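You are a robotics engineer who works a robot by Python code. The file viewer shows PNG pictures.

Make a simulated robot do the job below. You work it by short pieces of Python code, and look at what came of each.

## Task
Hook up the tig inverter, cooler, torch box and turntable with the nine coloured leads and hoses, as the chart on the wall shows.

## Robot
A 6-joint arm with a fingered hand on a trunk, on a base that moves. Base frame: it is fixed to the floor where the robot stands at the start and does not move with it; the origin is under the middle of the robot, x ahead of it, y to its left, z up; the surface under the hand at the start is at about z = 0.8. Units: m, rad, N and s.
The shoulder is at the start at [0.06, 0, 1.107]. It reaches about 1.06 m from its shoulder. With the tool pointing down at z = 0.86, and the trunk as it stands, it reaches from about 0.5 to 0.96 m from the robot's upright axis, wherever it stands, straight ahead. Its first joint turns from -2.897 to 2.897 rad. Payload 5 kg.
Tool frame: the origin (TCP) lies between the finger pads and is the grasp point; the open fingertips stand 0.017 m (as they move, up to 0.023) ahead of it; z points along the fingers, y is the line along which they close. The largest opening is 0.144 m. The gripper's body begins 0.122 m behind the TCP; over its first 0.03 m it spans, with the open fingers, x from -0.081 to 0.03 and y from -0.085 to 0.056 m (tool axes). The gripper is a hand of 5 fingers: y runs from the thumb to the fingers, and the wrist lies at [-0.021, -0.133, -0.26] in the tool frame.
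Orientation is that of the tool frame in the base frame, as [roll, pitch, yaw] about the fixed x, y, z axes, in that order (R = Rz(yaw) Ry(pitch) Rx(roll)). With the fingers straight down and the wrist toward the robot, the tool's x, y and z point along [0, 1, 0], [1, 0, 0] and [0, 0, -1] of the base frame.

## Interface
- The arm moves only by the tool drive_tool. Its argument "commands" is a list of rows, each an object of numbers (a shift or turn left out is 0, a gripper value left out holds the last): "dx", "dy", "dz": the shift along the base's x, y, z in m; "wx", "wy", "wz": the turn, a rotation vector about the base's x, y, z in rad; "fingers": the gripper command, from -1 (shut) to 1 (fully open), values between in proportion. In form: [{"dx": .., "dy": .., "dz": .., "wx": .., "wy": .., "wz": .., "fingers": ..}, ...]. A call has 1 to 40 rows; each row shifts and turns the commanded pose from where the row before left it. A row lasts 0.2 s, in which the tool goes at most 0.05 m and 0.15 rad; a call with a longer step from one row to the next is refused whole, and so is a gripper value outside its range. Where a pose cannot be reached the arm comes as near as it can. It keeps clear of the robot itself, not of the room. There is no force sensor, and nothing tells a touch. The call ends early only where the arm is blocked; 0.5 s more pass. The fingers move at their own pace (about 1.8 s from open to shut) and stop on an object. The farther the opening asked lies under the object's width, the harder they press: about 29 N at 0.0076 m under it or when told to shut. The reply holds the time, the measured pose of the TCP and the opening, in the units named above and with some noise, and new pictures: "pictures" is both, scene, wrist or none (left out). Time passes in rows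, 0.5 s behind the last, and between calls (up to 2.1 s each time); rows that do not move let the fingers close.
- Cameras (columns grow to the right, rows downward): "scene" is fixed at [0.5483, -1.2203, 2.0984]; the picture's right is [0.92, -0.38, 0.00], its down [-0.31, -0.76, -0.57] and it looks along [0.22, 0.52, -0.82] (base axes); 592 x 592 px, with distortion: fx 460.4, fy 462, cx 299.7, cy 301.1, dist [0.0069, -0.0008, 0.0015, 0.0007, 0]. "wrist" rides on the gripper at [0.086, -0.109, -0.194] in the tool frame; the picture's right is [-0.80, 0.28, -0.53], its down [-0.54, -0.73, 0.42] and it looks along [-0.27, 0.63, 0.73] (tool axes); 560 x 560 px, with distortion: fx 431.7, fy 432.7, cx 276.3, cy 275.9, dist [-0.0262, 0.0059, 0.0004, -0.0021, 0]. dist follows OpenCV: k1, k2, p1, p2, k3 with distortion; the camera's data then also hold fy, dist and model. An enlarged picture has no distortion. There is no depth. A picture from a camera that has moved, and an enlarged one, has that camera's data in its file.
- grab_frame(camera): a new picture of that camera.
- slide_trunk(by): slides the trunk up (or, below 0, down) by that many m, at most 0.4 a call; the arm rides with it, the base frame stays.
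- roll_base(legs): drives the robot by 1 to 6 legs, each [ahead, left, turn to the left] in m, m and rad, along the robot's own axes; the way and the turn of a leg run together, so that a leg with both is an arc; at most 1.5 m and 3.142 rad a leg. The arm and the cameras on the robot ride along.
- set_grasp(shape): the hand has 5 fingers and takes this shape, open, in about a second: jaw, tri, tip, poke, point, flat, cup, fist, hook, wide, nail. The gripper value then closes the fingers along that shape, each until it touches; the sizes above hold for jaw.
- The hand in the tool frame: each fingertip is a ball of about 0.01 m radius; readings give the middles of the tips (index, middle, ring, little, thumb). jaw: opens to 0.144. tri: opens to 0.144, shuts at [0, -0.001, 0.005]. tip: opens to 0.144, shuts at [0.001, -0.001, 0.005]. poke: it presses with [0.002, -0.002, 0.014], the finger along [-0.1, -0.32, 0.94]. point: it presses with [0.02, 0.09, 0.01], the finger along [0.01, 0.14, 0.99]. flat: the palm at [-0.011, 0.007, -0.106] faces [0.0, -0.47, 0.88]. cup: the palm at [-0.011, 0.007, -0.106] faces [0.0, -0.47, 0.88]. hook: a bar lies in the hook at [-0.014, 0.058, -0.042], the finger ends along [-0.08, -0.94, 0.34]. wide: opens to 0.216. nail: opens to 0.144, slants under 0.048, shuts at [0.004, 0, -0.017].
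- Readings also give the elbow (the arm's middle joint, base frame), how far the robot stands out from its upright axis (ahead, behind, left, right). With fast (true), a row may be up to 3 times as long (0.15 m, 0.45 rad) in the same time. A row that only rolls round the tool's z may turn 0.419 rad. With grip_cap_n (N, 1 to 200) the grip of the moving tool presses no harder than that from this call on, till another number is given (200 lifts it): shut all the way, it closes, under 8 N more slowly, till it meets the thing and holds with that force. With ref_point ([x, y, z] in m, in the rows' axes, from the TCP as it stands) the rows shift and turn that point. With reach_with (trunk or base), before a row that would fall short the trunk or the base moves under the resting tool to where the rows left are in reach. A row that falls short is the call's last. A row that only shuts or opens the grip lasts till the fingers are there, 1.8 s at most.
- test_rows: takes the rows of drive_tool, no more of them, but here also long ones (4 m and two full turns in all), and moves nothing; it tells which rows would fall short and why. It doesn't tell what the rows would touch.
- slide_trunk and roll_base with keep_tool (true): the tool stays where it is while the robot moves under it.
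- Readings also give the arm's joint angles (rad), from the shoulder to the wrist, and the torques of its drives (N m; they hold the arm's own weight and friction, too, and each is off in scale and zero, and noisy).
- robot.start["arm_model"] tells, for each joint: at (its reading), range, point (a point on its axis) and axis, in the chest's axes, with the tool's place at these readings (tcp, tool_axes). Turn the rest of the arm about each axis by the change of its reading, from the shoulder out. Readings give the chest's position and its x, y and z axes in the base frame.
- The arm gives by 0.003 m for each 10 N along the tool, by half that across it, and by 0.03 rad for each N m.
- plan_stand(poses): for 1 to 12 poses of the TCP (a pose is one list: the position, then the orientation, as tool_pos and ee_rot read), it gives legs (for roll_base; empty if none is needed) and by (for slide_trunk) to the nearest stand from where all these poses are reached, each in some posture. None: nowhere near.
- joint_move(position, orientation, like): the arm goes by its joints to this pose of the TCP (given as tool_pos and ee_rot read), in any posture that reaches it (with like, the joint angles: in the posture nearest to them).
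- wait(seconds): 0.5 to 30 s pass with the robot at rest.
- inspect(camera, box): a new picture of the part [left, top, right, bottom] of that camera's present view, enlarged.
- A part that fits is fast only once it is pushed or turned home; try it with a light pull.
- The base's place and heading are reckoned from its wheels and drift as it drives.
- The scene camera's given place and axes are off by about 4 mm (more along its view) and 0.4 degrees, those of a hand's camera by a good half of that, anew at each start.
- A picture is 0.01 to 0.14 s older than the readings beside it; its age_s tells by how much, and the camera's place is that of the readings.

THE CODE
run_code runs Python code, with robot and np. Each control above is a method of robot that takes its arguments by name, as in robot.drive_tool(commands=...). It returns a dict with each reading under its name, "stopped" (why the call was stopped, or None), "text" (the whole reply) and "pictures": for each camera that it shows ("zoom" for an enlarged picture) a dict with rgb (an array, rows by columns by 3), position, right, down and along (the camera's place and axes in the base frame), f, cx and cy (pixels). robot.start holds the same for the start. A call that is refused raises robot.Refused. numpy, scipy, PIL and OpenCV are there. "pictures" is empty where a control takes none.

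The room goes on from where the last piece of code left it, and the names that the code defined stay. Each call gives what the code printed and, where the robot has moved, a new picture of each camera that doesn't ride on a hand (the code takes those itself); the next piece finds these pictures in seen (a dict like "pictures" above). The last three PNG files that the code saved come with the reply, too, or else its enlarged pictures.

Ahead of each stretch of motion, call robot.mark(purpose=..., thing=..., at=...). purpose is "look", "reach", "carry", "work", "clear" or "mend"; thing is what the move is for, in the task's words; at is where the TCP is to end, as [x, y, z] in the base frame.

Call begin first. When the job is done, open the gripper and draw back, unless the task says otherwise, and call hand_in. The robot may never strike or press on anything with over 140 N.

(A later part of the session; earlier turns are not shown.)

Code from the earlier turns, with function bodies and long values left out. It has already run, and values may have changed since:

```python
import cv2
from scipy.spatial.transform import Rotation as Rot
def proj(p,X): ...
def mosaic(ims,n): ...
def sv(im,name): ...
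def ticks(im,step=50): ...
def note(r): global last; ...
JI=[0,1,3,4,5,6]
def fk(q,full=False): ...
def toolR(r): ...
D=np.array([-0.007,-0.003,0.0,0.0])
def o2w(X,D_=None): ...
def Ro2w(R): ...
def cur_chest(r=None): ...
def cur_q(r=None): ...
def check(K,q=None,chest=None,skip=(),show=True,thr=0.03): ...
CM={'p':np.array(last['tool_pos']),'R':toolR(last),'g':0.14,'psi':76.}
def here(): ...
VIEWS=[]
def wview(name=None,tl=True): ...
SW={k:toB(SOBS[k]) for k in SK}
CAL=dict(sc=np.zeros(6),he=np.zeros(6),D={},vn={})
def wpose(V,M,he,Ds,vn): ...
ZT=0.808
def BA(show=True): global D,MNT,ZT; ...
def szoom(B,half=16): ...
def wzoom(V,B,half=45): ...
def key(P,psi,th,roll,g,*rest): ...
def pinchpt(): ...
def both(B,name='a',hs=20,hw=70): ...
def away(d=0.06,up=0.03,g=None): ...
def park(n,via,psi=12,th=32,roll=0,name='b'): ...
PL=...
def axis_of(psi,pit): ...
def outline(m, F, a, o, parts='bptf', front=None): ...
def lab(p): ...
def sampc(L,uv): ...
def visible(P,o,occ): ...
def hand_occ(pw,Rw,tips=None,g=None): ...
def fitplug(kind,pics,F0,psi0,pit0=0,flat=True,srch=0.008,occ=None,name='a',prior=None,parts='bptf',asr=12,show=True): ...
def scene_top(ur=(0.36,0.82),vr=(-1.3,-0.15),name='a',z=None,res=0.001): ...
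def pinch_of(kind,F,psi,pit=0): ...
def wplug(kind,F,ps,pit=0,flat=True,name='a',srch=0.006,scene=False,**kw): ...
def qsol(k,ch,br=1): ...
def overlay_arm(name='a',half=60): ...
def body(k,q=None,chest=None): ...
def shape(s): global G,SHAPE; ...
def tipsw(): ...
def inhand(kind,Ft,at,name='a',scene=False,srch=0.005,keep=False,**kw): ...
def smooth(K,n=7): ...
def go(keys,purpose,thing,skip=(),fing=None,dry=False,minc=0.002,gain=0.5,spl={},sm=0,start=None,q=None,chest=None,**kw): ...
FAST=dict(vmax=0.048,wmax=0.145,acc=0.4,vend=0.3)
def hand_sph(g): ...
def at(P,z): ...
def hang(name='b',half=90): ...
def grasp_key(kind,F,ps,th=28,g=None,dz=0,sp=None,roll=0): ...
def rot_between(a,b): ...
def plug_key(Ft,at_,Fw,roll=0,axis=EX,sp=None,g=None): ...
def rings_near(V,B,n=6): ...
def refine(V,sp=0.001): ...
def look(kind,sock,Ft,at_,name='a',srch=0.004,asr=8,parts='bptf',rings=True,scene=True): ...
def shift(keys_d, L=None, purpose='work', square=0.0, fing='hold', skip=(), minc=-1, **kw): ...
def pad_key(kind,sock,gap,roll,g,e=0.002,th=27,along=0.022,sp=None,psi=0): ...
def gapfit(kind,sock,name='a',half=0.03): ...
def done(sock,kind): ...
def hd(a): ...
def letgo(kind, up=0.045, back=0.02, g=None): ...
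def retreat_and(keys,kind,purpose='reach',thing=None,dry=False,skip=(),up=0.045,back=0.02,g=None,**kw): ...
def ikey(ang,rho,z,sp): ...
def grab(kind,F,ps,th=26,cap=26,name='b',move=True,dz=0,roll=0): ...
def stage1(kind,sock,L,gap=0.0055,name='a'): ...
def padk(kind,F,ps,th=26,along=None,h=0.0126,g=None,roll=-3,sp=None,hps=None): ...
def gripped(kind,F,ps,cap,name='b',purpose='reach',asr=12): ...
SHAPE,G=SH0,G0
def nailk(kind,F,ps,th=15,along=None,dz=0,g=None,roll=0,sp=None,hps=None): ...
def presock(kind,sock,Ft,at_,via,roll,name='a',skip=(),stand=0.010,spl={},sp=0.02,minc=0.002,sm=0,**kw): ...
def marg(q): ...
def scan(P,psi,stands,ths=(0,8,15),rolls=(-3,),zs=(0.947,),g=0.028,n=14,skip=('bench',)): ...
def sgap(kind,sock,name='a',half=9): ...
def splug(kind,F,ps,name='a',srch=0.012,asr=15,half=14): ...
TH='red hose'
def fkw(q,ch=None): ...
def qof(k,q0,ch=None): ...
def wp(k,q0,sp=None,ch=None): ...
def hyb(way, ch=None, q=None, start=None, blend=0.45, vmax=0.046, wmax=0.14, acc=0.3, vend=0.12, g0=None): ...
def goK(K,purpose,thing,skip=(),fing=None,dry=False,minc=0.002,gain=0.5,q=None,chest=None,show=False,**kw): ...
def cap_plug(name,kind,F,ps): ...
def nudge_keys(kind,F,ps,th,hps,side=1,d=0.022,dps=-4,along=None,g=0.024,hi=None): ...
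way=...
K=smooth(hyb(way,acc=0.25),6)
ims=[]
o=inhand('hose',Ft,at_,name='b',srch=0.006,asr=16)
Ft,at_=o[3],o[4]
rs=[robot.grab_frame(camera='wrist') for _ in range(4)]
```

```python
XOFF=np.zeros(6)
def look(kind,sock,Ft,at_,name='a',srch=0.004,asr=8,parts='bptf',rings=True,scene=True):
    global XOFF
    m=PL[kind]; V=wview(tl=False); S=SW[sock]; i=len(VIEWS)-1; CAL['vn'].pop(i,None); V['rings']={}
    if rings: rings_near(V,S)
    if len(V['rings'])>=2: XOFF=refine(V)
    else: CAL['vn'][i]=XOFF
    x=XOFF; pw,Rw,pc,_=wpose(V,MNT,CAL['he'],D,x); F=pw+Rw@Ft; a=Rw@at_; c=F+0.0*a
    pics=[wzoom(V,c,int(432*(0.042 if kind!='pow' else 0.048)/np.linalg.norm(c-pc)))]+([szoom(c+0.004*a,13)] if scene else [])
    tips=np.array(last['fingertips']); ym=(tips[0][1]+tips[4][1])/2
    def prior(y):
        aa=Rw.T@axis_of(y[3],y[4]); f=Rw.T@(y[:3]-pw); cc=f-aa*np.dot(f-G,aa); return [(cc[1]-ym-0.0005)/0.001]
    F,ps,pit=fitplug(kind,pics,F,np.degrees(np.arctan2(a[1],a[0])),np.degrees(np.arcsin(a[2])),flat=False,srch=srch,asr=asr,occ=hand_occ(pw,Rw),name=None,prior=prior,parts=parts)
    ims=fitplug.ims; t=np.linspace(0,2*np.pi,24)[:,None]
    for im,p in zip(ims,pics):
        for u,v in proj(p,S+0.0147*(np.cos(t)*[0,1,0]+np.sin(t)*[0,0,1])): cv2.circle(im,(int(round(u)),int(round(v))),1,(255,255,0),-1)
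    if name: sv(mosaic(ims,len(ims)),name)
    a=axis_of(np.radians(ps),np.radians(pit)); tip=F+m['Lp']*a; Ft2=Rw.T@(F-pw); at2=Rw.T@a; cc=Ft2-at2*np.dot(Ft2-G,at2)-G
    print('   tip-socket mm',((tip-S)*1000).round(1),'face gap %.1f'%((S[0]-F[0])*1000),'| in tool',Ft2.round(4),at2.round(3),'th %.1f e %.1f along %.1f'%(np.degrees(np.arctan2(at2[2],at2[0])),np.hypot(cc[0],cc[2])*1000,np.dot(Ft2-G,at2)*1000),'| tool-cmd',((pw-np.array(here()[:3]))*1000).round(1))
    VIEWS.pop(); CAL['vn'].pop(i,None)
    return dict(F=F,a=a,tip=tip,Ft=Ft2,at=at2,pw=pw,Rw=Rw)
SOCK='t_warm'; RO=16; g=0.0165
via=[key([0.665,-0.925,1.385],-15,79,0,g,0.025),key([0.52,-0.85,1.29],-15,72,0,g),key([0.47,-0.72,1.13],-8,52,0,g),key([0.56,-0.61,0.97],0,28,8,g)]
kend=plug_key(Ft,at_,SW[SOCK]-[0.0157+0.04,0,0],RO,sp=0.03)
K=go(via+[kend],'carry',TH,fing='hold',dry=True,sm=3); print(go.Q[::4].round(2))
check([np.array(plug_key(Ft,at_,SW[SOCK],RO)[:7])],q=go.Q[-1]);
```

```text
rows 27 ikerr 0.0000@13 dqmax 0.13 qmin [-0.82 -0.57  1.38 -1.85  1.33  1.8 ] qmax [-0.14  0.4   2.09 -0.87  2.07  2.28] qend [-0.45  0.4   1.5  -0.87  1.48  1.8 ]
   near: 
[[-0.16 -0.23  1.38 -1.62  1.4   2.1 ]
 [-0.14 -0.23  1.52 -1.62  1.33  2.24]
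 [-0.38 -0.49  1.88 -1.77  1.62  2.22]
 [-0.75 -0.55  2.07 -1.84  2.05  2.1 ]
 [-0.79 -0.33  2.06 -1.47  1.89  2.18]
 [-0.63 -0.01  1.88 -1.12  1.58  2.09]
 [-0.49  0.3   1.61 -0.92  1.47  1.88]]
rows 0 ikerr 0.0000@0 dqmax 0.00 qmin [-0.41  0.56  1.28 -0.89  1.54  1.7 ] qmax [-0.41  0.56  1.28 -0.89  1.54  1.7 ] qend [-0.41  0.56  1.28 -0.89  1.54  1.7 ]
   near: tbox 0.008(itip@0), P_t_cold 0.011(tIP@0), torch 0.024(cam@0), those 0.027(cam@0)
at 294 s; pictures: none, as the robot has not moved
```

```python
go(via+[kend],'carry',TH,fing='hold',sm=3); tipsw()
L=look('hose',SOCK,Ft,at_,srch=0.005,asr=12)
T=scene_top(name='b')
```

```text
rows 27 ikerr 0.0000@13 dqmax 0.13 qmin [-0.82 -0.57  1.38 -1.85  1.33  1.8 ] qmax [-0.14  0.4   2.09 -0.87  2.07  2.28] qend [-0.45  0.4   1.5  -0.87  1.48  1.8 ]
   near: 
would fall short: row 9, 10, 11, 12 (row 9: the arm would meet the robot's body; short by 0.04 m and 0.052 rad; another posture of the arm reaches the last pose; with reach_with the robot looks for a place from which the rows are in reach)
fingertips at the last pose, as now bent (base frame): [[0.822, -0.413, 0.86], [0.793, -0.425, 0.923], [0.769, -0.431, 0.928], [0.751, -0.435, 0.933], [0.812, -0.388, 0.869]]
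Traceback (most recent call last):
  File "code135", line 1, in <module>
    go(via+[kend],'carry',TH,fing='hold',sm=3); tipsw()
    ~~^^^^^^^^^^^^^^^^^^^^^^^^^^^^^^^^^^^^^^^^
  File "code61", line 20, in go
    if 'every row is in reach' not in t['text']: print(t['text']); raise RuntimeError('test_rows')
                                                                   ^^^^^^^^^^^^^^^^^^^^^^^^^^^^^^^
RuntimeError: test_rows
at 297 s; pictures: scene
```

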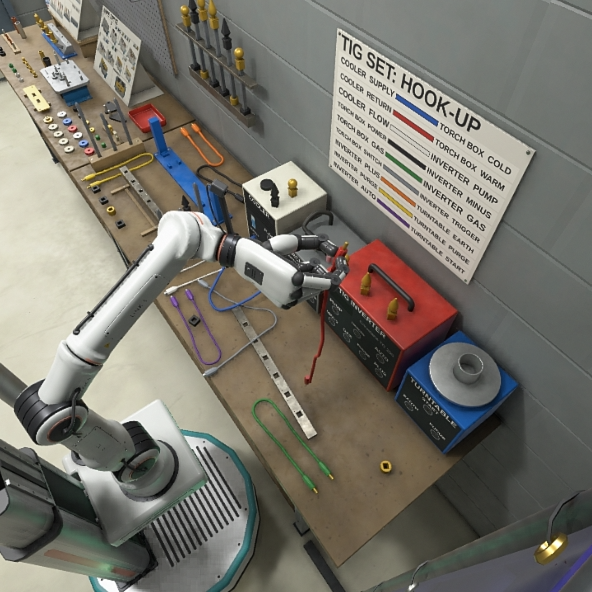

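```python
via=[key([0.665,-0.925,1.38],-15,74,0,g,0.03),key([0.56,-0.86,1.27],-15,54,0,g),key([0.51,-0.73,1.11],-8,34,0,g),key([0.58,-0.61,0.96],0,22,8,g)]
K=go(via+[kend],'carry',TH,fing='hold',dry=True,sm=3)
if go.Q[:,1].min()>-0.4:
    go(via+[kend],'carry',TH,fing='hold',sm=3); tipsw()
    L=look('hose',SOCK,Ft,at_,srch=0.005,asr=12)
    T=scene_top(name='b')
```

```text
rows 25 ikerr 0.0000@25 dqmax 0.11 qmin [-0.64 -0.39  1.38 -1.62  1.38  1.8 ] qmax [-0.13  0.4   1.9  -0.87  2.    2.12] qend [-0.45  0.4   1.5  -0.87  1.48  1.8 ]
   near: 
rows 25 ikerr 0.0000@25 dqmax 0.11 qmin [-0.64 -0.39  1.38 -1.62  1.38  1.8 ] qmax [-0.13  0.4   1.9  -0.87  2.    2.12] qend [-0.45  0.4   1.5  -0.87  1.48  1.8 ]
   near: 
t 305.1 stopped None tcp [ 0.7114 -0.5775  0.8446] ang [ 2.3 12.6 15.9] gap 0.0059 q [-0.45  0.4   1.5  -0.87  1.48  1.8 ] tq [ -0.2  -26.18 -15.66  -1.64  -0.5   -0.02] chest [ 0.05  -0.767  0.912]
   err mm [ 0.6  1.2 -2.2] deg [-0.12  0.27  0.1 ]
   tips world [array([ 0.7136, -0.5933,  0.857 ]), array([ 0.7122, -0.5658,  0.8663])] [0.0051, 0.0119, -0.0155] [0.0052, -0.0171, -0.017]
   rings ['t_warm', 't_power', 't_switch', 't_gas', 'i_minus'] shift [-0.7 -0.5  0.5] res 0.4
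plug face [ 0.7289 -0.5784  0.8583] psi 1.3 pitch 1.7 n [47, 0] inl 0.98 sd mm [0.07 0.22 0.99] [0.3 1.5]
   tip-socket mm [-40.4   1.2  -0.7] face gap 56.1 | in tool [ 0.0209 -0.0026 -0.0079] [0.982 0.007 0.188] th 10.8 e 6.1 along 19.4 | tool-cmd [-0.8 -0.1  0. ]
at 305 s; pictures: scene, a.png, b.png
```

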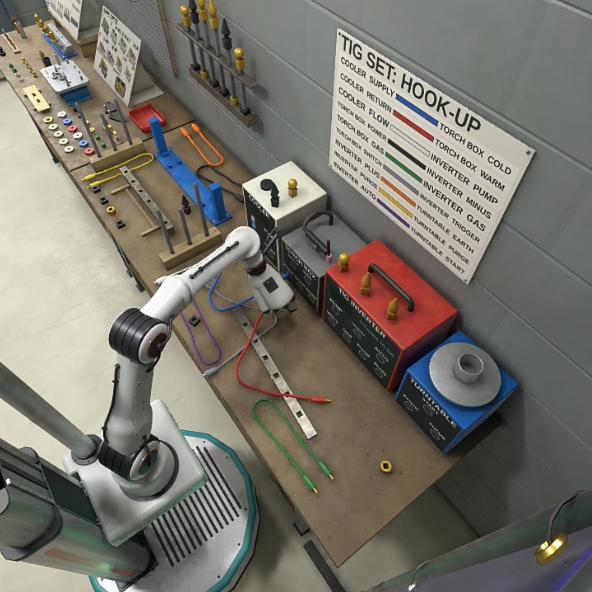

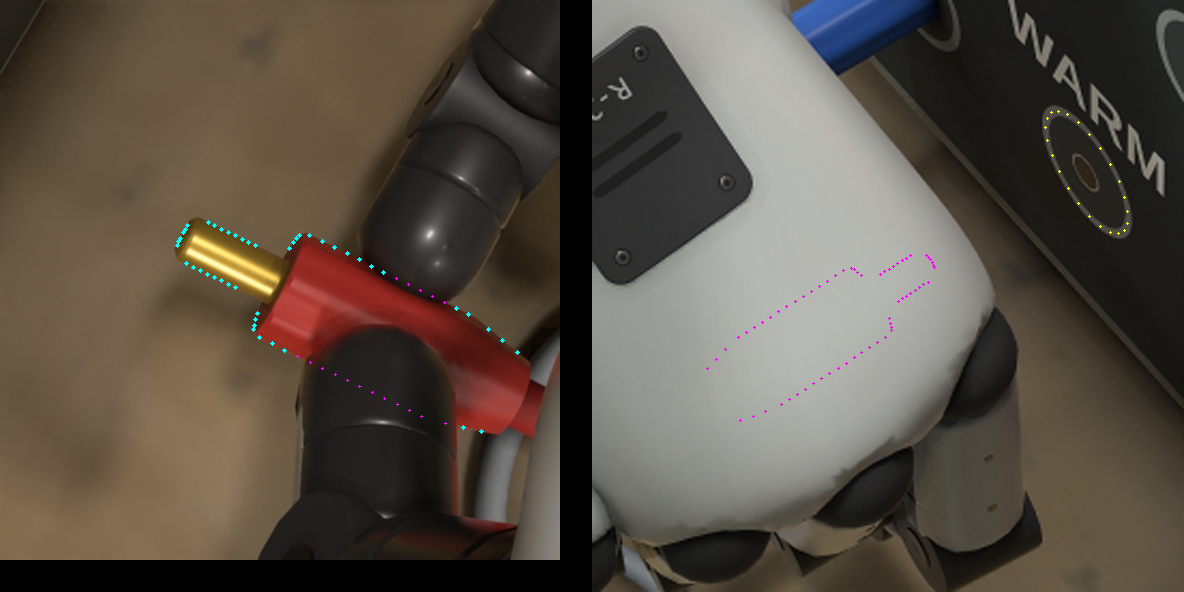

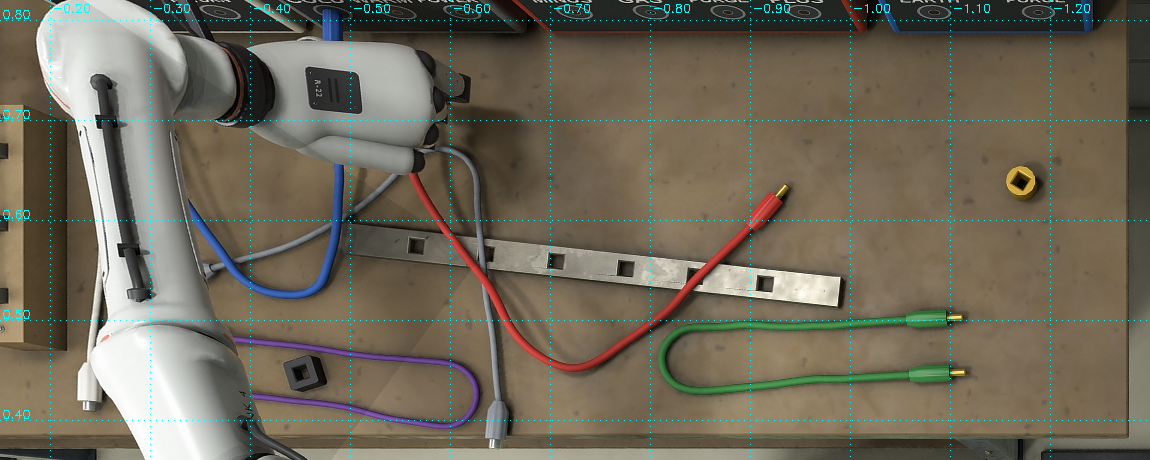

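```python
def kin(kind,sock,L):
    V=dict(w=robot.grab_frame(camera='wrist')['pictures']['wrist'],p=np.array(last['tool_pos']),R=toolR(last)); pw,Rw,_,_=wpose(V,MNT,CAL['he'],D,XOFF)
    F=pw+Rw@L['Ft']; a=Rw@L['at']; tip=F+PL[kind]['Lp']*a; print('   by kinematics: tip-socket',((tip-SW[sock])*1000).round(1),'gap %.1f'%((SW[sock][0]-F[0])*1000),'axis',np.degrees(a[1:]).round(1))
    return dict(F=F,a=a,tip=tip,Ft=L['Ft'],at=L['at'],pw=pw,Rw=Rw)
def near(kind,sock,L,st=0.004,skip=()):
    e=SW[sock]-L['tip']; d=e[0]-st
    shift([([0.55*d,e[1],e[2]],0.016),([d,e[1],e[2]],0.008)],L,square=1.0,skip=skip); return kin(kind,sock,L)
def feed(kind,sock,L,depth=0.003):
    e=SW[sock]-L['tip']; t0=np.array(last['joint torques'])[JI]
    shift([([0.001,e[1],e[2]],0.003),([e[0]+depth,e[1],e[2]],0.003)]); print('   dtq',(np.array(last['joint torques'])[JI]-t0).round(2)); return kin(kind,sock,L)
L=near('hose',SOCK,L)
L=feed('hose',SOCK,L)
V,a,b=both(pinchpt()+[0.015,0,-0.004],'a',hs=14,hw=80); VIEWS.pop()
```

```text
rows 4 ikerr 0.0000@0 dqmax 0.08 qmin [-0.45  0.41  1.31 -0.89  1.47  1.7 ] qmax [-0.42  0.53  1.5  -0.87  1.58  1.8 ] qend [-0.42  0.53  1.31 -0.89  1.58  1.7 ]
   near: P_t_cold 0.013(tIP@4), tbox 0.027(ttip@4)
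t 306.3 stopped None tcp [ 0.7464 -0.5781  0.8485] ang [ 0.8 10.9 15.9] gap 0.0055 q [-0.42  0.52  1.32 -0.89  1.58  1.7 ] tq [ -0.6  -29.37 -15.84  -1.52  -0.54   0.01] chest [ 0.051 -0.767  0.912]
   err mm [-0.7  0.4  1.1] deg [-0.06  0.07  0.28]
   by kinematics: tip-socket [-4.6  0.   1. ] gap 20.3 axis [ 0.3 -0. ]
rows 3 ikerr 0.0000@3 dqmax 0.01 qmin [-0.42  0.53  1.28 -0.89  1.58  1.69] qmax [-0.41  0.55  1.31 -0.89  1.59  1.7 ] qend [-0.41  0.55  1.28 -0.89  1.59  1.69]
   near: P_t_cold 0.011(tIP@3), tbox 0.019(ttip@3), torch 0.024(cam@3), those 0.028(cam@3)
t 307.4 stopped None tcp [ 0.752  -0.5787  0.847 ] ang [ 0.7 11.  15.9] gap 0.0056 q [-0.42  0.54  1.29 -0.89  1.59  1.69] tq [ -0.1  -29.36 -17.41  -2.07  -1.86   0.25] chest [ 0.05  -0.767  0.912]
   err mm [-2.6 -0.1  0.6] deg [-0.07 -0.05  0.16]
   dtq [ 0.5   0.01 -1.57 -0.55 -1.32  0.24]
   by kinematics: tip-socket [1.7 0.2 0.3] gap 14.0 axis [0.2 0.1]
at 307 s; pictures: scene, a.png
```

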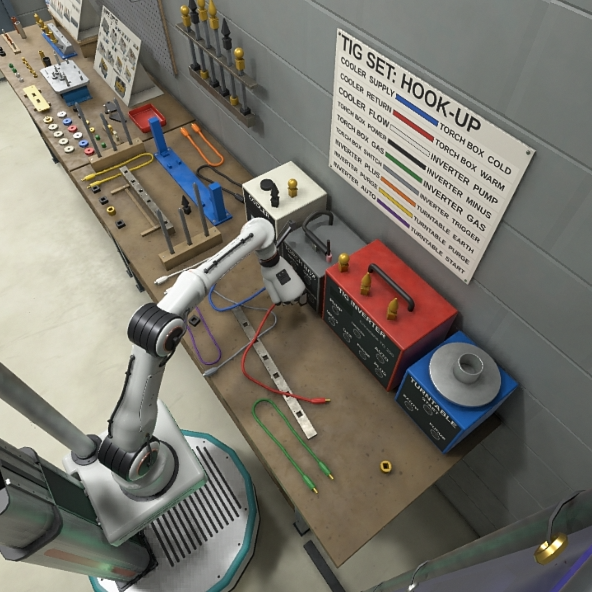

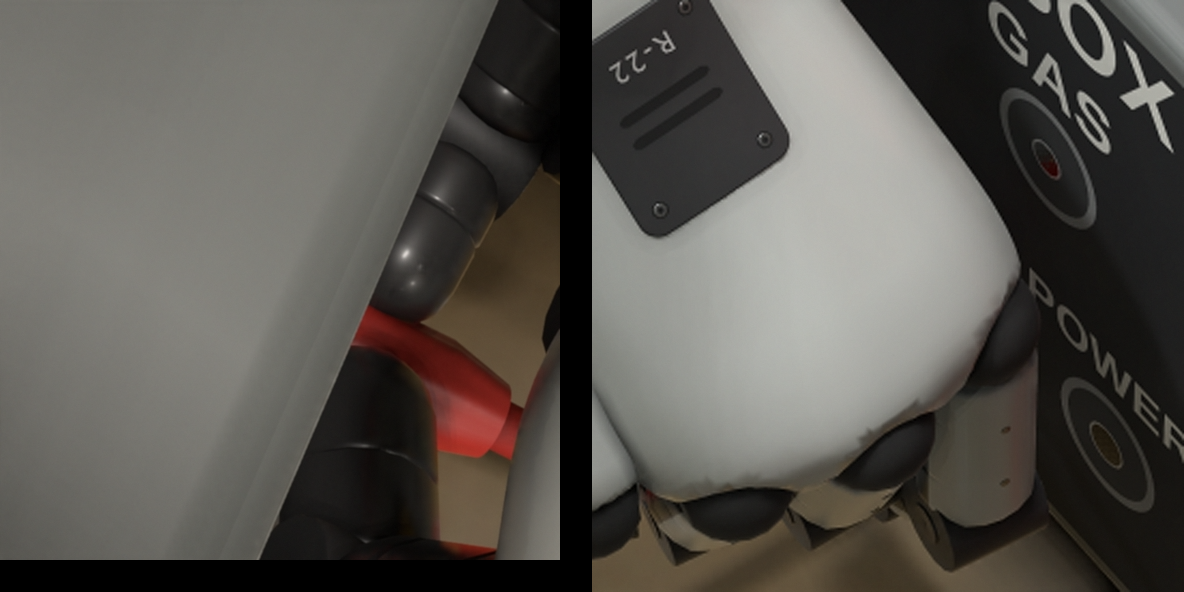

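```python
def jac(Pw,q=None):
    q=cur_q() if q is None else q; ch=cur_chest(); _,_,P,A=fk(q,True); Pj=o2w(P@ch[1].T+ch[0]); Aw=np.array([Ro2w(ch[1])@a for a in A]); return np.cross(Aw,np.array(Pw)-Pj)
def force(dtq,Pw):
    J=jac(Pw); w=1/np.array([0.5,0.6,0.4,0.15,0.12,0.08]); f,*_=np.linalg.lstsq(J*w[:,None],-np.array(dtq)*w,rcond=None); C=np.linalg.inv((J*w[:,None]).T@(J*w[:,None])); return f.round(1),np.sqrt(np.diag(C)).round(1),((J@f+dtq)).round(2)
print(force([0.5,0.01,-1.57,-0.55,-1.32,0.24],L['tip']))
print(jac(L['tip']).round(3))
L2=look('hose',SOCK,L['Ft'],L['at'],srch=0.002,asr=4,scene=False,rings=False,parts='bt')
```

```text
(array([-6.2, -0.7,  0.6]), array([0.6, 0.5, 0.7]), array([-0.2 , -0.08,  0.14, -0.02, -0.01,  0.03]))
[[ 0.189 -0.677 -0.   ]
 [-0.048 -0.021 -0.696]
 [-0.308 -0.133 -0.481]
 [-0.118  0.209 -0.092]
 [-0.212 -0.065 -0.07 ]
 [ 0.043 -0.056  0.029]]
plug face [ 0.7654 -0.5781  0.8562] psi 6.1 pitch 13.5 n [8] inl 1.00 sd mm [3.01 0.8  2.53] [1.5 8.5]
   tip-socket mm [-4.4  2.7  0.4] face gap 19.6 | in tool [ 0.0147 -0.0026 -0.0053] [ 0.988 -0.152 -0.01 ] th -0.6 e 12.4 along 11.9 | tool-cmd [-2.7 -0.   1.3]
at 307 s; pictures: a.png
```

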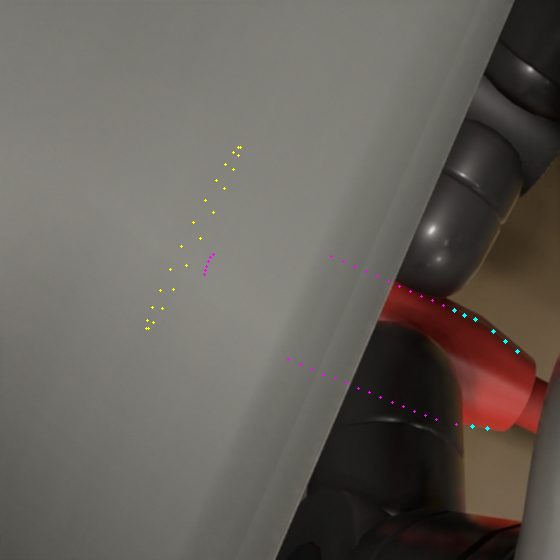

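```python
upv=Rot.from_euler('x',RO*0.6,degrees=True).as_matrix()@[0,0,1]
t_free=np.array([-0.6,-29.37,-15.84,-1.52,-0.54,0.01])
shift([([-0.0065,0,0],0.005),(np.array([-0.0065,0,0])+0.0022*upv,0.003),(np.array([0.0005,0,0])+0.0022*upv,0.003)])
print(force(np.array(last['joint torques'])[JI]-t_free,L['tip'])); L=kin('hose',SOCK,L)
```

```text
rows 5 ikerr 0.0000@5 dqmax 0.02 qmin [-0.42  0.53  1.28 -0.89  1.58  1.68] qmax [-0.41  0.55  1.31 -0.89  1.59  1.7 ] qend [-0.41  0.55  1.28 -0.89  1.59  1.68]
   near: P_t_cold 0.011(tIP@0), tbox 0.019(ttip@5), torch 0.024(cam@0), those 0.028(cam@0)
t 308.7 stopped None tcp [ 0.7533 -0.5796  0.849 ] ang [ 0.8 10.9 15.9] gap 0.0056 q [-0.41  0.54  1.29 -0.89  1.59  1.68] tq [  0.61 -28.93 -16.25  -2.01  -0.78   0.13] chest [ 0.051 -0.767  0.912]
   err mm [-1.8 -0.7  0.4] deg [-0.06  0.07  0.28]
(array([-1.7,  1.3,  0.3]), array([0.6, 0.5, 0.7]), array([-0.02,  0.27, -0.21, -0.03,  0.02, -0.02]))
   by kinematics: tip-socket [ 2.2 -1.3  3. ] gap 13.5 axis [0.3 0. ]
at 309 s; pictures: scene
```

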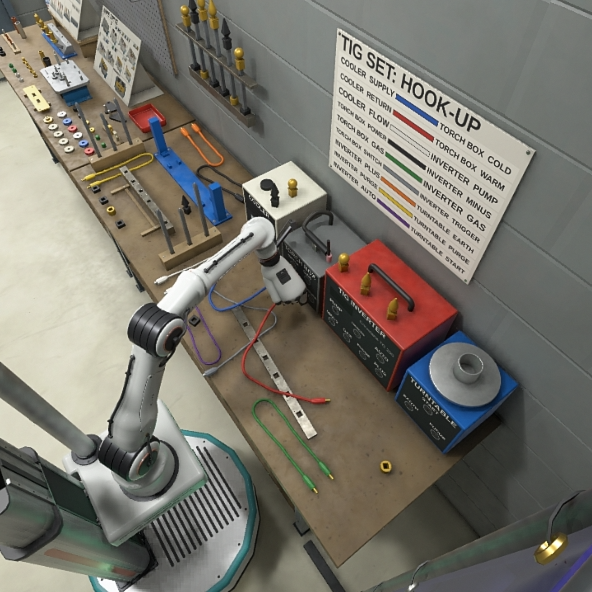

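```python
shift([([0.0008,0.0008,0],0.002),([0.0035,0.0008,0],0.002)])
print(force(np.array(last['joint torques'])[JI]-t_free,L['tip'])); L=kin('hose',SOCK,L); tipsw()
V,a,b=both(pinchpt()+[0.005,0,-0.004],'a',hs=14,hw=80); VIEWS.pop()
```

```text
rows 2 ikerr 0.0000@0 dqmax 0.01 qmin [-0.41  0.55  1.26 -0.89  1.59  1.68] qmax [-0.41  0.56  1.28 -0.89  1.6   1.69] qend [-0.41  0.56  1.26 -0.89  1.6   1.68]
   near: P_t_cold 0.013(tIP@1), tbox 0.015(ttip@2), torch 0.023(cam@2), those 0.026(cam@2)
t 309.5 stopped None tcp [ 0.7564 -0.5787  0.8493] ang [ 0.9 11.  15.9] gap 0.0054 q [-0.41  0.55  1.27 -0.89  1.6   1.68] tq [  0.53 -30.01 -16.48  -1.94  -1.18   0.13] chest [ 0.05  -0.767  0.912]
   err mm [-2.2 -0.6  0.7] deg [-0.07 -0.05  0.28]
(array([-2.9,  0.5, -0.1]), array([0.6, 0.5, 0.7]), array([ 0.23, -0.42,  0.24,  0.04, -0.04, -0.03]))
   by kinematics: tip-socket [5.2 0.1 2.6] gap 10.5 axis [0.3 0.1]
   tips world [array([ 0.7581, -0.5946,  0.861 ]), array([ 0.7575, -0.568 ,  0.8711])] [0.0044, 0.0121, -0.0151] [0.0046, -0.0163, -0.0175]
at 309 s; pictures: scene, a.png
```

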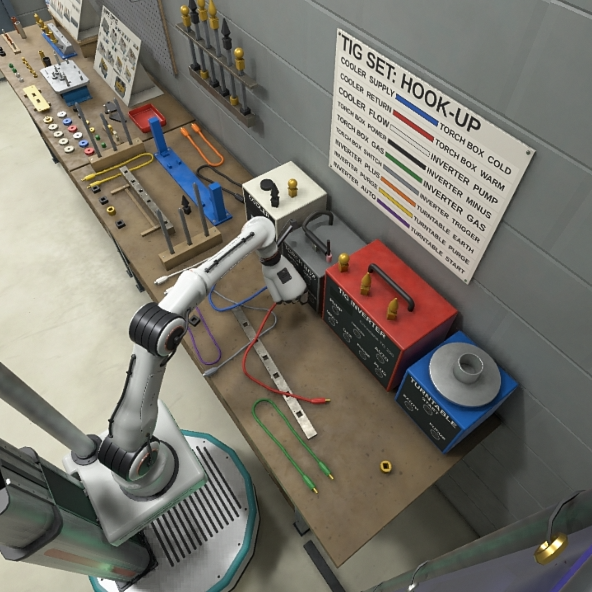

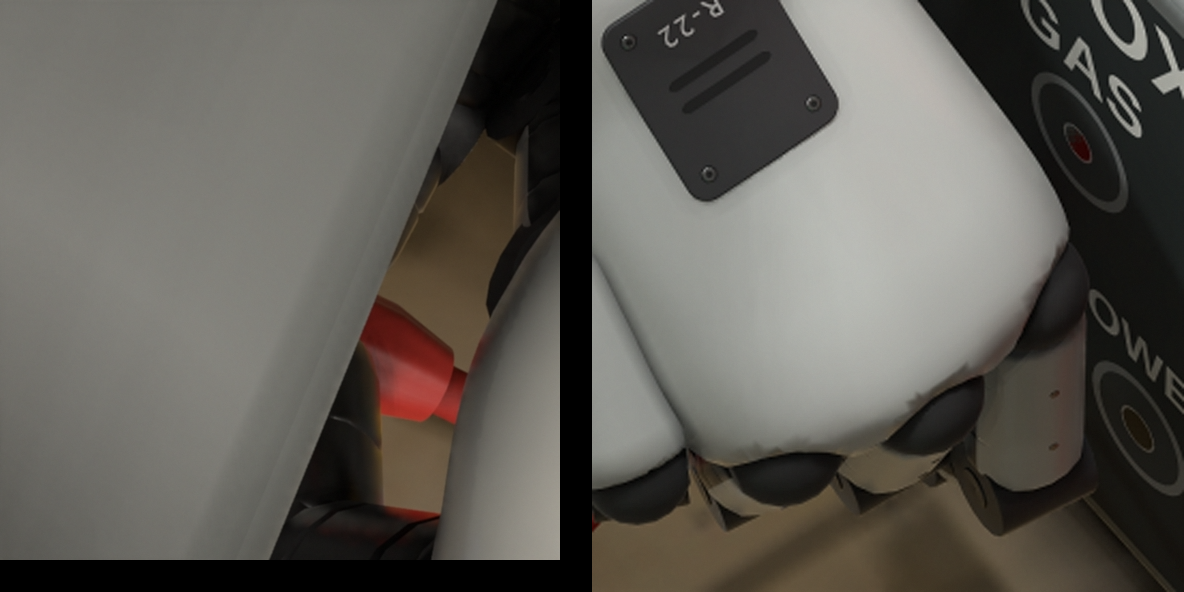

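```python
def rear(name='a'):
    V=wview(tl=False); pw,Rw,_,_=wpose(V,MNT,CAL['he'],D,np.zeros(6)); a=wzoom(V,pw+Rw@(G+[-0.005,0,0.004]),60); VIEWS.pop()
    if name: sv(a['rgb'],name)
    return a['rgb']
im0=rear(None)
shift([([0.0150,0.0,0.0],0.005)],fing=-1,grip_cap_n=200); tipsw()
print(force(np.array(last['joint torques'])[JI]-t_free,L['tip'])); L=kin('hose',SOCK,L)
sv(mosaic([im0,rear(None)],2),'a')
```

```text
rows 4 ikerr 0.0000@0 dqmax 0.02 qmin [-0.41  0.56  1.19 -0.9   1.6   1.65] qmax [-0.4   0.61  1.26 -0.89  1.63  1.68] qend [-0.4   0.61  1.19 -0.9   1.63  1.65]
   near: tbox 0.000(ttip@4), P_t_cold 0.013(tIP@0), torch 0.015(cam@4), those 0.017(cam@4), inv 0.030(iMCP@4)
t 310.7 stopped None tcp [ 0.7699 -0.5777  0.8491] ang [ 0.7 11.  15.9] gap 0.0051 q [-0.4   0.59  1.21 -0.9   1.62  1.65] tq [  2.72 -29.96 -18.13  -2.94  -2.85   0.47] chest [ 0.05  -0.767  0.912]
   err mm [-3.8  0.4  0.5] deg [-0.07 -0.05  0.16]
   tips world [array([ 0.7715, -0.5936,  0.8608]), array([ 0.7682, -0.5677,  0.8712])] [0.0044, 0.0121, -0.0151] [0.002, -0.0157, -0.0185]
(array([-11. ,   1.3,   0.8]), array([0.6, 0.5, 0.7]), array([ 0.32, -0.69,  0.42,  0.07, -0.07, -0.04]))
   by kinematics: tip-socket [18.3  0.6  2.3] gap -2.6 axis [0.2 0.1]
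at 311 s; pictures: scene, a.png
```

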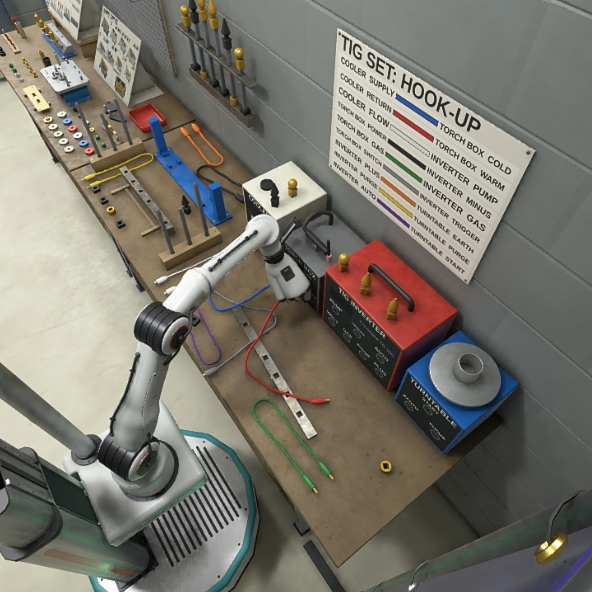

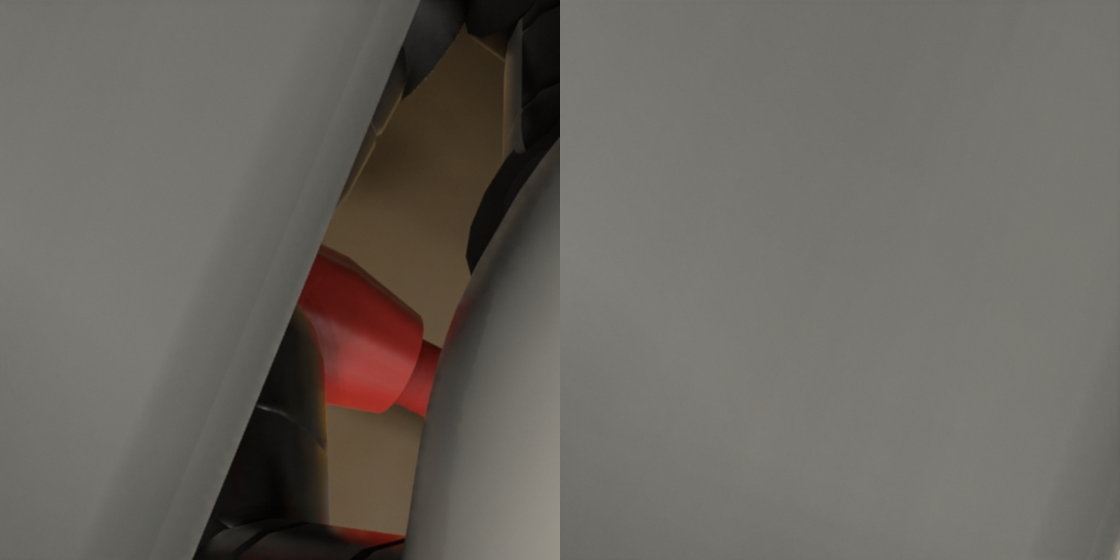

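```python
shift([([-0.0085,0.0,0.0],0.005)]); tipsw()
print(force(np.array(last['joint torques'])[JI]-t_free,L['tip'])); L=kin('hose',SOCK,L)
```

```text
rows 2 ikerr 0.0000@0 dqmax 0.02 qmin [-0.41  0.58  1.19 -0.9   1.61  1.65] qmax [-0.4   0.61  1.23 -0.9   1.63  1.67] qend [-0.41  0.58  1.23 -0.9   1.61  1.67]
   near: tbox 0.000(ttip@0), P_t_cold 0.013(tIP@0), torch 0.015(cam@0), those 0.017(cam@0), inv 0.030(iMCP@0)
t 311.5 stopped None tcp [ 0.7675 -0.5776  0.8498] ang [ 0.9 11.2 15.8] gap 0.0044 q [-0.41  0.57  1.23 -0.9   1.61  1.66] tq [ -0.22 -28.77 -13.78  -1.19   1.26  -0.31] chest [ 0.052 -0.767  0.91 ]
   err mm [2.4 0.5 1.2] deg [-0.13 -0.22  0.26]
   tips world [array([ 0.7692, -0.5935,  0.8616]), array([ 0.7683, -0.5676,  0.8708])] [0.0044, 0.0121, -0.0151] [0.0043, -0.0154, -0.0169]
(array([ 7.8,  2.3, -0.3]), array([0.6, 0.5, 0.7]), array([ 0.28,  0.41, -0.43, -0.05,  0.03, -0.12]))
   by kinematics: tip-socket [16.5  0.6  3.1] gap -0.8 axis [0.3 0.3]
at 312 s; pictures: scene
```

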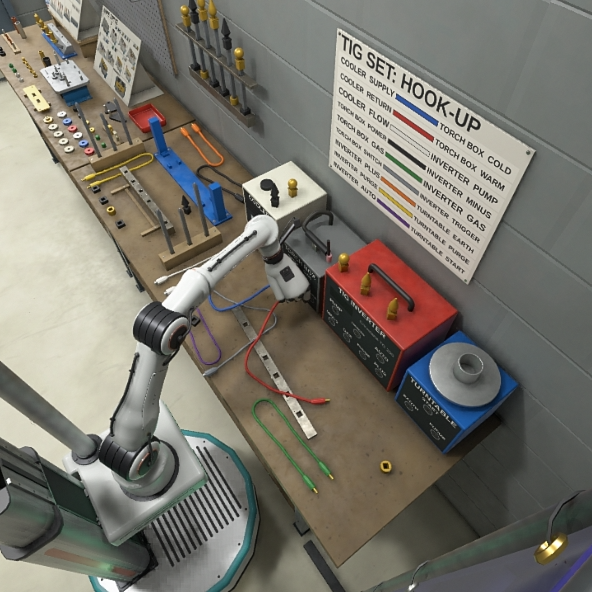

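```python
done('t_warm','hose')
F,ps=splug('hose',[0.624,-0.926],-42,'b')
kh=nailk('hose',F,ps,th=20,along=0.0195,dz=0.022,roll=-3,g=0.027); km=list(kh); km[2]+=0.055; km[1]+=0.07; km[0]+=0.01; km[3]+=10; km[7]=None; kh[7]=0.02
retreat_and([key([0.69,-0.64,0.94],-5,14,10,0.027),km,kh],'hose',up=0.035,back=0.025,g=0.027,**FAST); tipsw()
sgap('hose','t_warm','b')
o=wplug('hose',F,ps,name='a',srch=0.004); VIEWS.pop()
```

```text
plug face [ 0.6208 -0.927   0.8081] psi -30.4 pitch 0.0 n [64] inl 1.00 sd mm [0.09 0.08 0.2 ] [0.2 0.2]
rows 14 ikerr 0.0000@4 dqmax 0.11 qmin [-0.42  0.13  1.22 -1.25  1.5   1.65] qmax [-0.07  0.58  1.96 -0.9   1.72  2.21] qend [-0.07  0.22  1.96 -1.24  1.5   2.21]
   near: tbox 0.007(ttip@0), P_t_cold 0.013(tIP@0), torch 0.019(cam@0), flat 0.021(rPIP@14), those 0.021(cam@0), bench 0.025(tIP@14)
t 312.6 stopped None tcp [ 0.7672 -0.5778  0.8505] ang [ 0.9 11.  15.9] gap 0.0212 q [-0.41  0.58  1.22 -0.9   1.62  1.66] tq [ -0.04 -30.34 -15.33  -1.62  -0.65   0.03] chest [ 0.051 -0.767  0.911]
   err mm [-0.3 -0.1  0.7] deg [-0.12  0.01  0.32]
rows 14 ikerr 0.0000@4 dqmax 0.11 qmin [-0.42  0.13  1.22 -1.25  1.5   1.65] qmax [-0.07  0.58  1.95 -0.9   1.71  2.21] qend [-0.07  0.22  1.95 -1.24  1.5   2.21]
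   near: tbox 0.007(ttip@0), P_t_cold 0.013(tIP@0), torch 0.019(cam@0), flat 0.021(rPIP@14), those 0.022(cam@0), bench 0.025(tIP@14)
t 316.6 stopped None tcp [ 0.606  -0.9195  0.8178] ang [-30.4  20.2  -2.7] gap 0.0274 q [-0.07  0.22  1.96 -1.23  1.5   2.21] tq [ -0.21 -19.38 -13.71  -2.29   0.31  -0.07] chest [ 0.051 -0.768  0.911]
   err mm [-0.4  0.1  2. ] deg [ 0.14 -0.31 -0.02]
   tips world [array([ 0.5927, -0.9387,  0.8349]), array([ 0.6166, -0.8946,  0.8336])] [0.0039, 0.024, -0.0156] [0.0027, -0.0261, -0.0172]
   scene gap t_warm 0.1 mm
plug face [ 0.6223 -0.9263  0.8081] psi -30.2 pitch 0.0 n [52] inl 0.98 sd mm [0.06 0.1  0.19] [0.2 0.2]
   in tool: face [ 0.0137 -0.0027  0.0142] axis [ 0.939 -0.003  0.345] pinch pt [-0.0091 -0.0027  0.0246] along 0.021 tool [ 0.6058 -0.9193  0.8169]
at 317 s; pictures: scene, b.png, a.png
```

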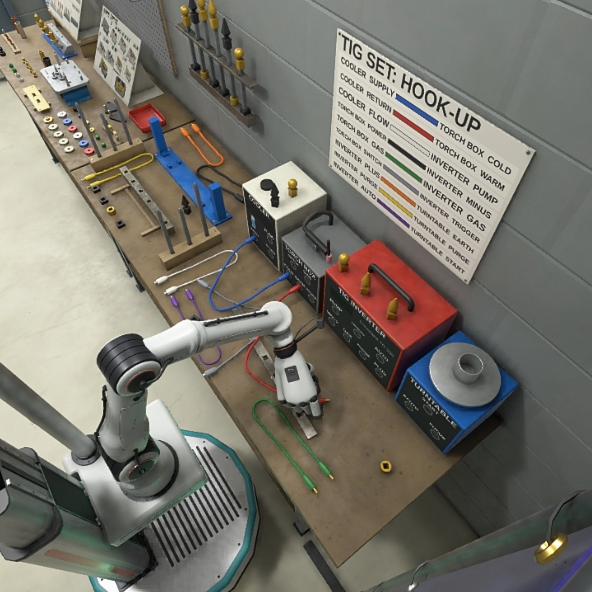

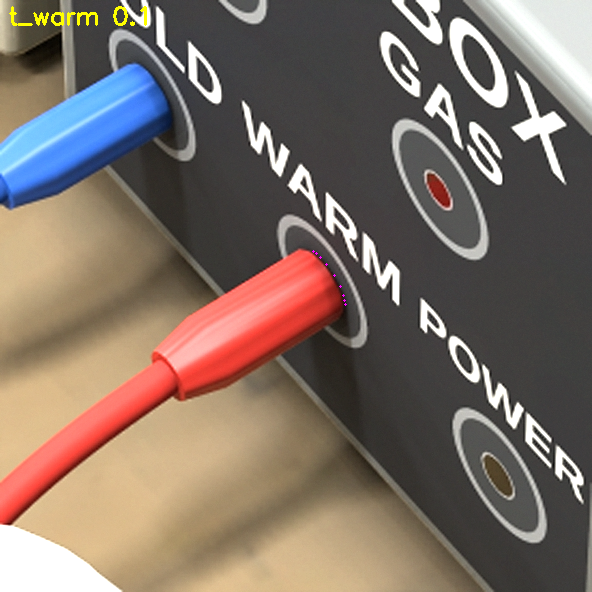

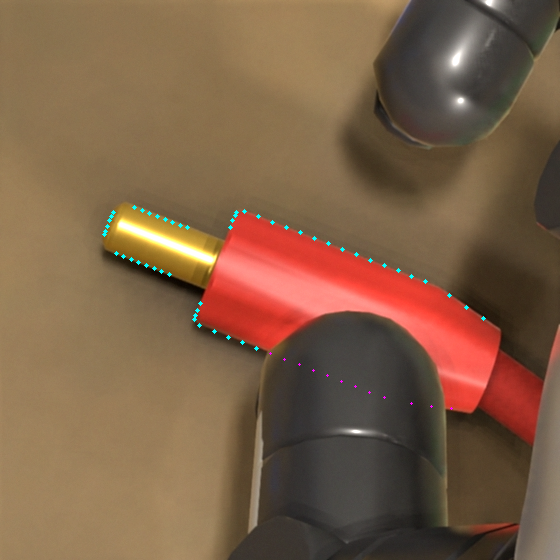

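```python
F,ps=o[0],o[1]
def pick(kind,F,ps,th,hps=None,along=None,cap=22,dz=0.0,roll=-3,skip=(),g=None,minc=-0.002):
    k=nailk(kind,F,ps,th=th,hps=hps,along=along,dz=dz,roll=roll,sp=0.008,g=g or CM['g']); k[:2]=np.array(k[:2])+0.0015*np.array([np.sin(np.radians(ps)),-np.cos(np.radians(ps))])
    t0=np.array(last['joint torques'])[JI]
    go([k],'reach',TH,skip=['bench']+list(skip),gain=0.2,minc=minc); tipsw(); print('   touch',force(np.array(last['joint torques'])[JI]-t0,pinchpt())[0])
    return shut(kind,F,ps if hps is None else (ps+hps)/2,cap)
def shut(kind,F,ps,cap=22):
    Ft,at_=gripped(kind,F,ps,cap); print('   free fit:',end=' '); inhand(kind,Ft,at_,name=None,asr=4,srch=0.002); return Ft,at_
Ft,at_=pick('hose',F,ps,19,along=0.0195)
```

```text
rows 3 ikerr 0.0000@0 dqmax 0.01 qmin [-0.07  0.22  1.95 -1.24  1.47  2.21] qmax [-0.07  0.26  1.96 -1.22  1.5   2.24] qend [-0.07  0.26  1.96 -1.22  1.47  2.24]
   near: flat 0.001(rPIP@3)
t 317.5 stopped None tcp [ 0.6058 -0.9204  0.7948] ang [-30.3  19.2  -2.6] gap 0.0277 q [-0.06  0.26  1.96 -1.22  1.46  2.24] tq [  0.28 -19.06 -11.41  -1.62   0.19  -0.14] chest [ 0.051 -0.768  0.912]
   err mm [-0.9 -0.4  1. ] deg [ 0.26 -0.4  -0.07]
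   tips world [array([ 0.5928, -0.9397,  0.8119]), array([ 0.6162, -0.8963,  0.812 ])] [0.0039, 0.024, -0.0156] [0.003, -0.0252, -0.0184]
   touch [0.3 0.1 4. ]
t 319.2 stopped None tcp [ 0.6056 -0.9196  0.7951] ang [-30.4  19.1  -3. ] gap 0.0106 q [-0.06  0.26  1.96 -1.22  1.47  2.24] tq [  0.01 -19.1  -12.12  -1.73   0.48  -0.17] chest [ 0.051 -0.768  0.911]
   tips [0.0047, 0.0116, -0.0171] [0.003, -0.0179, -0.0197]
   tips world [array([ 0.5992, -0.9283,  0.8134]), array([ 0.6121, -0.9015,  0.8137])] [0.0047, 0.0116, -0.0171] [0.003, -0.0179, -0.0197]
plug face [ 0.6213 -0.9242  0.8082] psi -26.6 pitch -0.0 n [53] inl 0.89 sd mm [0.08 0.11 0.19] [0.2 0.2]
   in tool: face [ 0.0196 -0.0034 -0.008 ] axis [ 0.944 -0.066  0.323] pinch pt [-0.0013 -0.0022  0.0034] along 0.019 tool [ 0.6055 -0.9197  0.7945]
   free fit: plug face [ 0.6221 -0.9234  0.8101] psi -27.7 pitch -1.8 n [53] inl 0.96 sd mm [0.18 0.44 0.77] [1.1 1.9]
   in tool: face [ 0.0205 -0.0044 -0.0098] axis [ 0.934 -0.048  0.353] pinch pt [-0.0006 -0.0035  0.001 ] along 0.0193 tool [ 0.6055 -0.9197  0.7945]
at 319 s; pictures: scene, b.png
```

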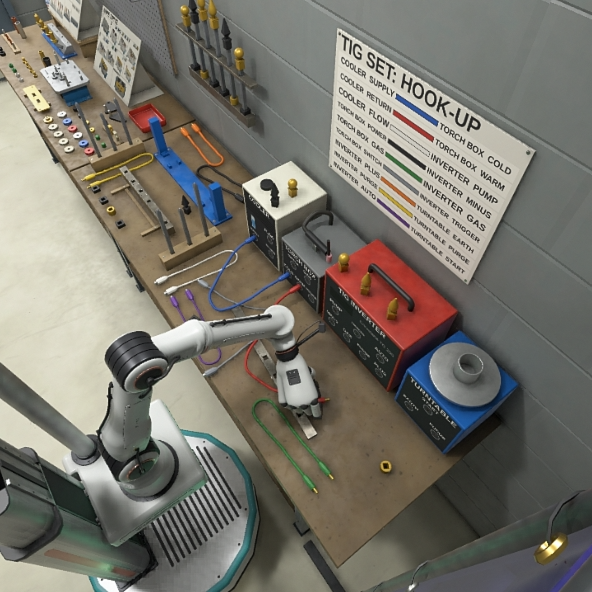

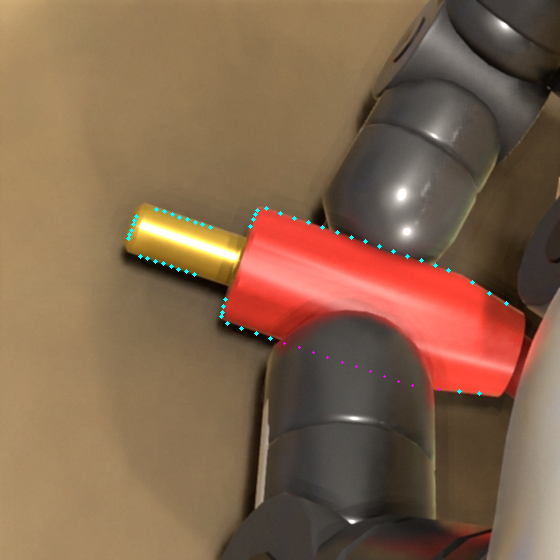

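```python
def rescale(kind,Ft,at_,apply=True):
    V=wview(tl=False); pw,Rw,pc,_=wpose(V,MNT,CAL['he'],D,np.zeros(6)); F=pw+Rw@Ft; a=Rw@at_; ps=np.degrees(np.arctan2(a[1],a[0])); out=[]
    for _ in range(2):
        pics=[wzoom(V,F-0.008*a,int(432*(0.042 if kind!='pow' else 0.048)/np.linalg.norm(F-pc)))]
        F1,p1,_=fitplug(kind,pics,F,ps,0,flat=True,srch=0,occ=hand_occ(pw,Rw),name=None,show=False)
        F2,p2,t2=fitplug(kind,pics,F1,p1,0,flat=False,srch=0,occ=hand_occ(pw,Rw),name=None,show=False,prior=lambda y:[y[4]/0.003])
        F3,p3,t3=fitplug(kind,pics,F1,p1,0,flat=False,srch=0,occ=hand_occ(pw,Rw),name=None,show=False)
        out.append(np.linalg.norm(F1-pc)/np.linalg.norm(F2-pc)); print('   flat',F1.round(4),'level',((F2-F1)*1000).round(1),'free',((F3-F1)*1000).round(1),'pitch %.1f'%t3)
    VIEWS.pop(); s=np.mean(out); print('   scale %.4f'%s)
    if apply:
        for k_ in PL[kind]: PL[kind][k_]*=s
    return s
rescale('hose',Ft,at_); rescale('hose',Ft,at_,apply=False); print(PL['hose'])
o=wplug('hose',[0.6213,-0.9242,ZT+PL['hose']['rb']],-26.6,name='a',srch=0.002,asr=3); VIEWS.pop(); Ft,at_=o[3],o[4]
o=inhand('hose',Ft,at_,name=None,asr=4,srch=0.002)
```

```text
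flat [ 0.6214 -0.9241  0.8084] level [1.1 1.6 3.2] free [1.1 1.4 3. ] pitch -1.4
   flat [ 0.6214 -0.9242  0.8084] level [1.  1.6 3.1] free [1.  1.3 2.6] pitch -1.5
   scale 1.0170
   flat [ 0.6214 -0.9242  0.8083] level [0.  0.1 0.1] free [ 0.  -0.2 -0.2] pitch -1.5
   flat [ 0.6214 -0.9242  0.8083] level [0.  0.1 0.1] free [ 0.  -0.2 -0.3] pitch -1.3
   scale 1.0007
{'rb': np.float64(0.008390289494518236), 'Lb': np.float64(0.029493138829215615), 'Lt': np.float64(0.011187052659357646), 'rt': np.float64(0.0058986277658431225), 'rp': np.float64(0.003406966037168011), 'Lp': np.float64(0.015966975159265002)}
plug face [ 0.6214 -0.9242  0.8083] psi -26.7 pitch -0.0 n [53] inl 0.96 sd mm [0.07 0.11 0.19] [0.1 0.2]
   in tool: face [ 0.0197 -0.0035 -0.008 ] axis [ 0.944 -0.063  0.323] pinch pt [-0.0013 -0.0023  0.0034] along 0.0191 tool [ 0.6055 -0.9197  0.7945]
plug face [ 0.6214 -0.9244  0.808 ] psi -27.7 pitch -1.7 n [53] inl 0.96 sd mm [0.18 0.44 0.76] [1.1 1.8]
   in tool: face [ 0.0197 -0.0033 -0.0077] axis [ 0.935 -0.048  0.352] pinch pt [-0.0013 -0.0024  0.0031] along 0.0193 tool [ 0.6055 -0.9197  0.7945]
at 319 s; pictures: a.png
```

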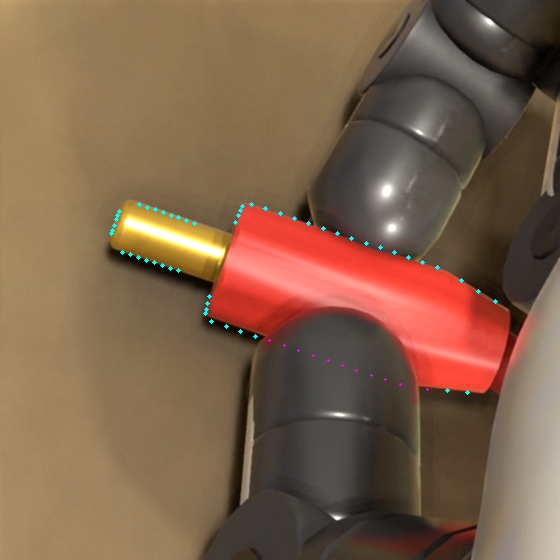

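```python
SOCK='c_return'; RO=38; g=CM['g']; P=pinchpt()
via=[key(P+[-0.004,0.006,0.04],-28,19,-2,g,0.025),key([0.56,-0.75,1.0],-15,22,5,g),key([0.56,-0.53,1.02],0,22,22,g),key([0.66,-0.425,0.92],0,20,35,g)]
L=presock('hose',SOCK,Ft,at_,via,RO,stand=0.028,sp=0.025,srch=0.005,minc=0.0,scene=False)
T=scene_top(name='b')
```

```text
seat pose: rows 0 ikerr 0.0000@0 dqmax 0.00 qmin [-0.54  0.63  1.17 -0.53  1.38  2.01] qmax [-0.54  0.63  1.17 -0.53  1.38  2.01] qend [-0.54  0.63  1.17 -0.53  1.38  2.01]
   near: cooler 0.003(cam@0), P_t_cold 0.009(iPP@0), F1 0.014(cam@0), tbox 0.025(iPIP@0), bench 0.029(iDIP@0)
rows 21 ikerr 0.0000@5 dqmax 0.09 qmin [-0.68 -0.12  1.34 -1.22  1.31  1.92] qmax [-0.06  0.52  1.98 -0.52  1.81  2.24] qend [-0.57  0.52  1.34 -0.52  1.31  2.08]
   near: flat 0.001(rPIP@0), cooler 0.021(cam@21)
t 323.9 stopped None tcp [ 0.7243 -0.4025  0.8455] ang [-5.  15.6 38. ] gap 0.0064 q [-0.57  0.52  1.34 -0.52  1.32  2.07] tq [ -0.51 -28.69 -16.46  -0.66  -0.68   0.  ] chest [ 0.051 -0.767  0.911]
   err mm [-0.5  0.4 -1.4] deg [ 0.08  0.38 -0.12]
   tips world [array([ 0.7264, -0.4224,  0.8523]), array([ 0.7211, -0.3979,  0.8707])] [0.0084, 0.0113, -0.0158] [0.0012, -0.0189, -0.0176]
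   rings ['c_return', 'c_flow'] shift [-0.9 -1.2  0.1] res 0.2
plug face [ 0.7405 -0.4071  0.8533] psi 0.9 pitch -4.0 n [45] inl 0.96 sd mm [0.17 0.17 0.87] [0.4 2.3]
   tip-socket mm [-28.6   2.7  -7.2] face gap 44.5 | in tool [ 0.019  -0.003  -0.0023] [ 0.924 -0.038  0.38 ] th 22.3 e 8.1 along 20.7 | tool-cmd [-1.5 -0.7 -0.5]
at 324 s; pictures: scene, a.png, b.png
```

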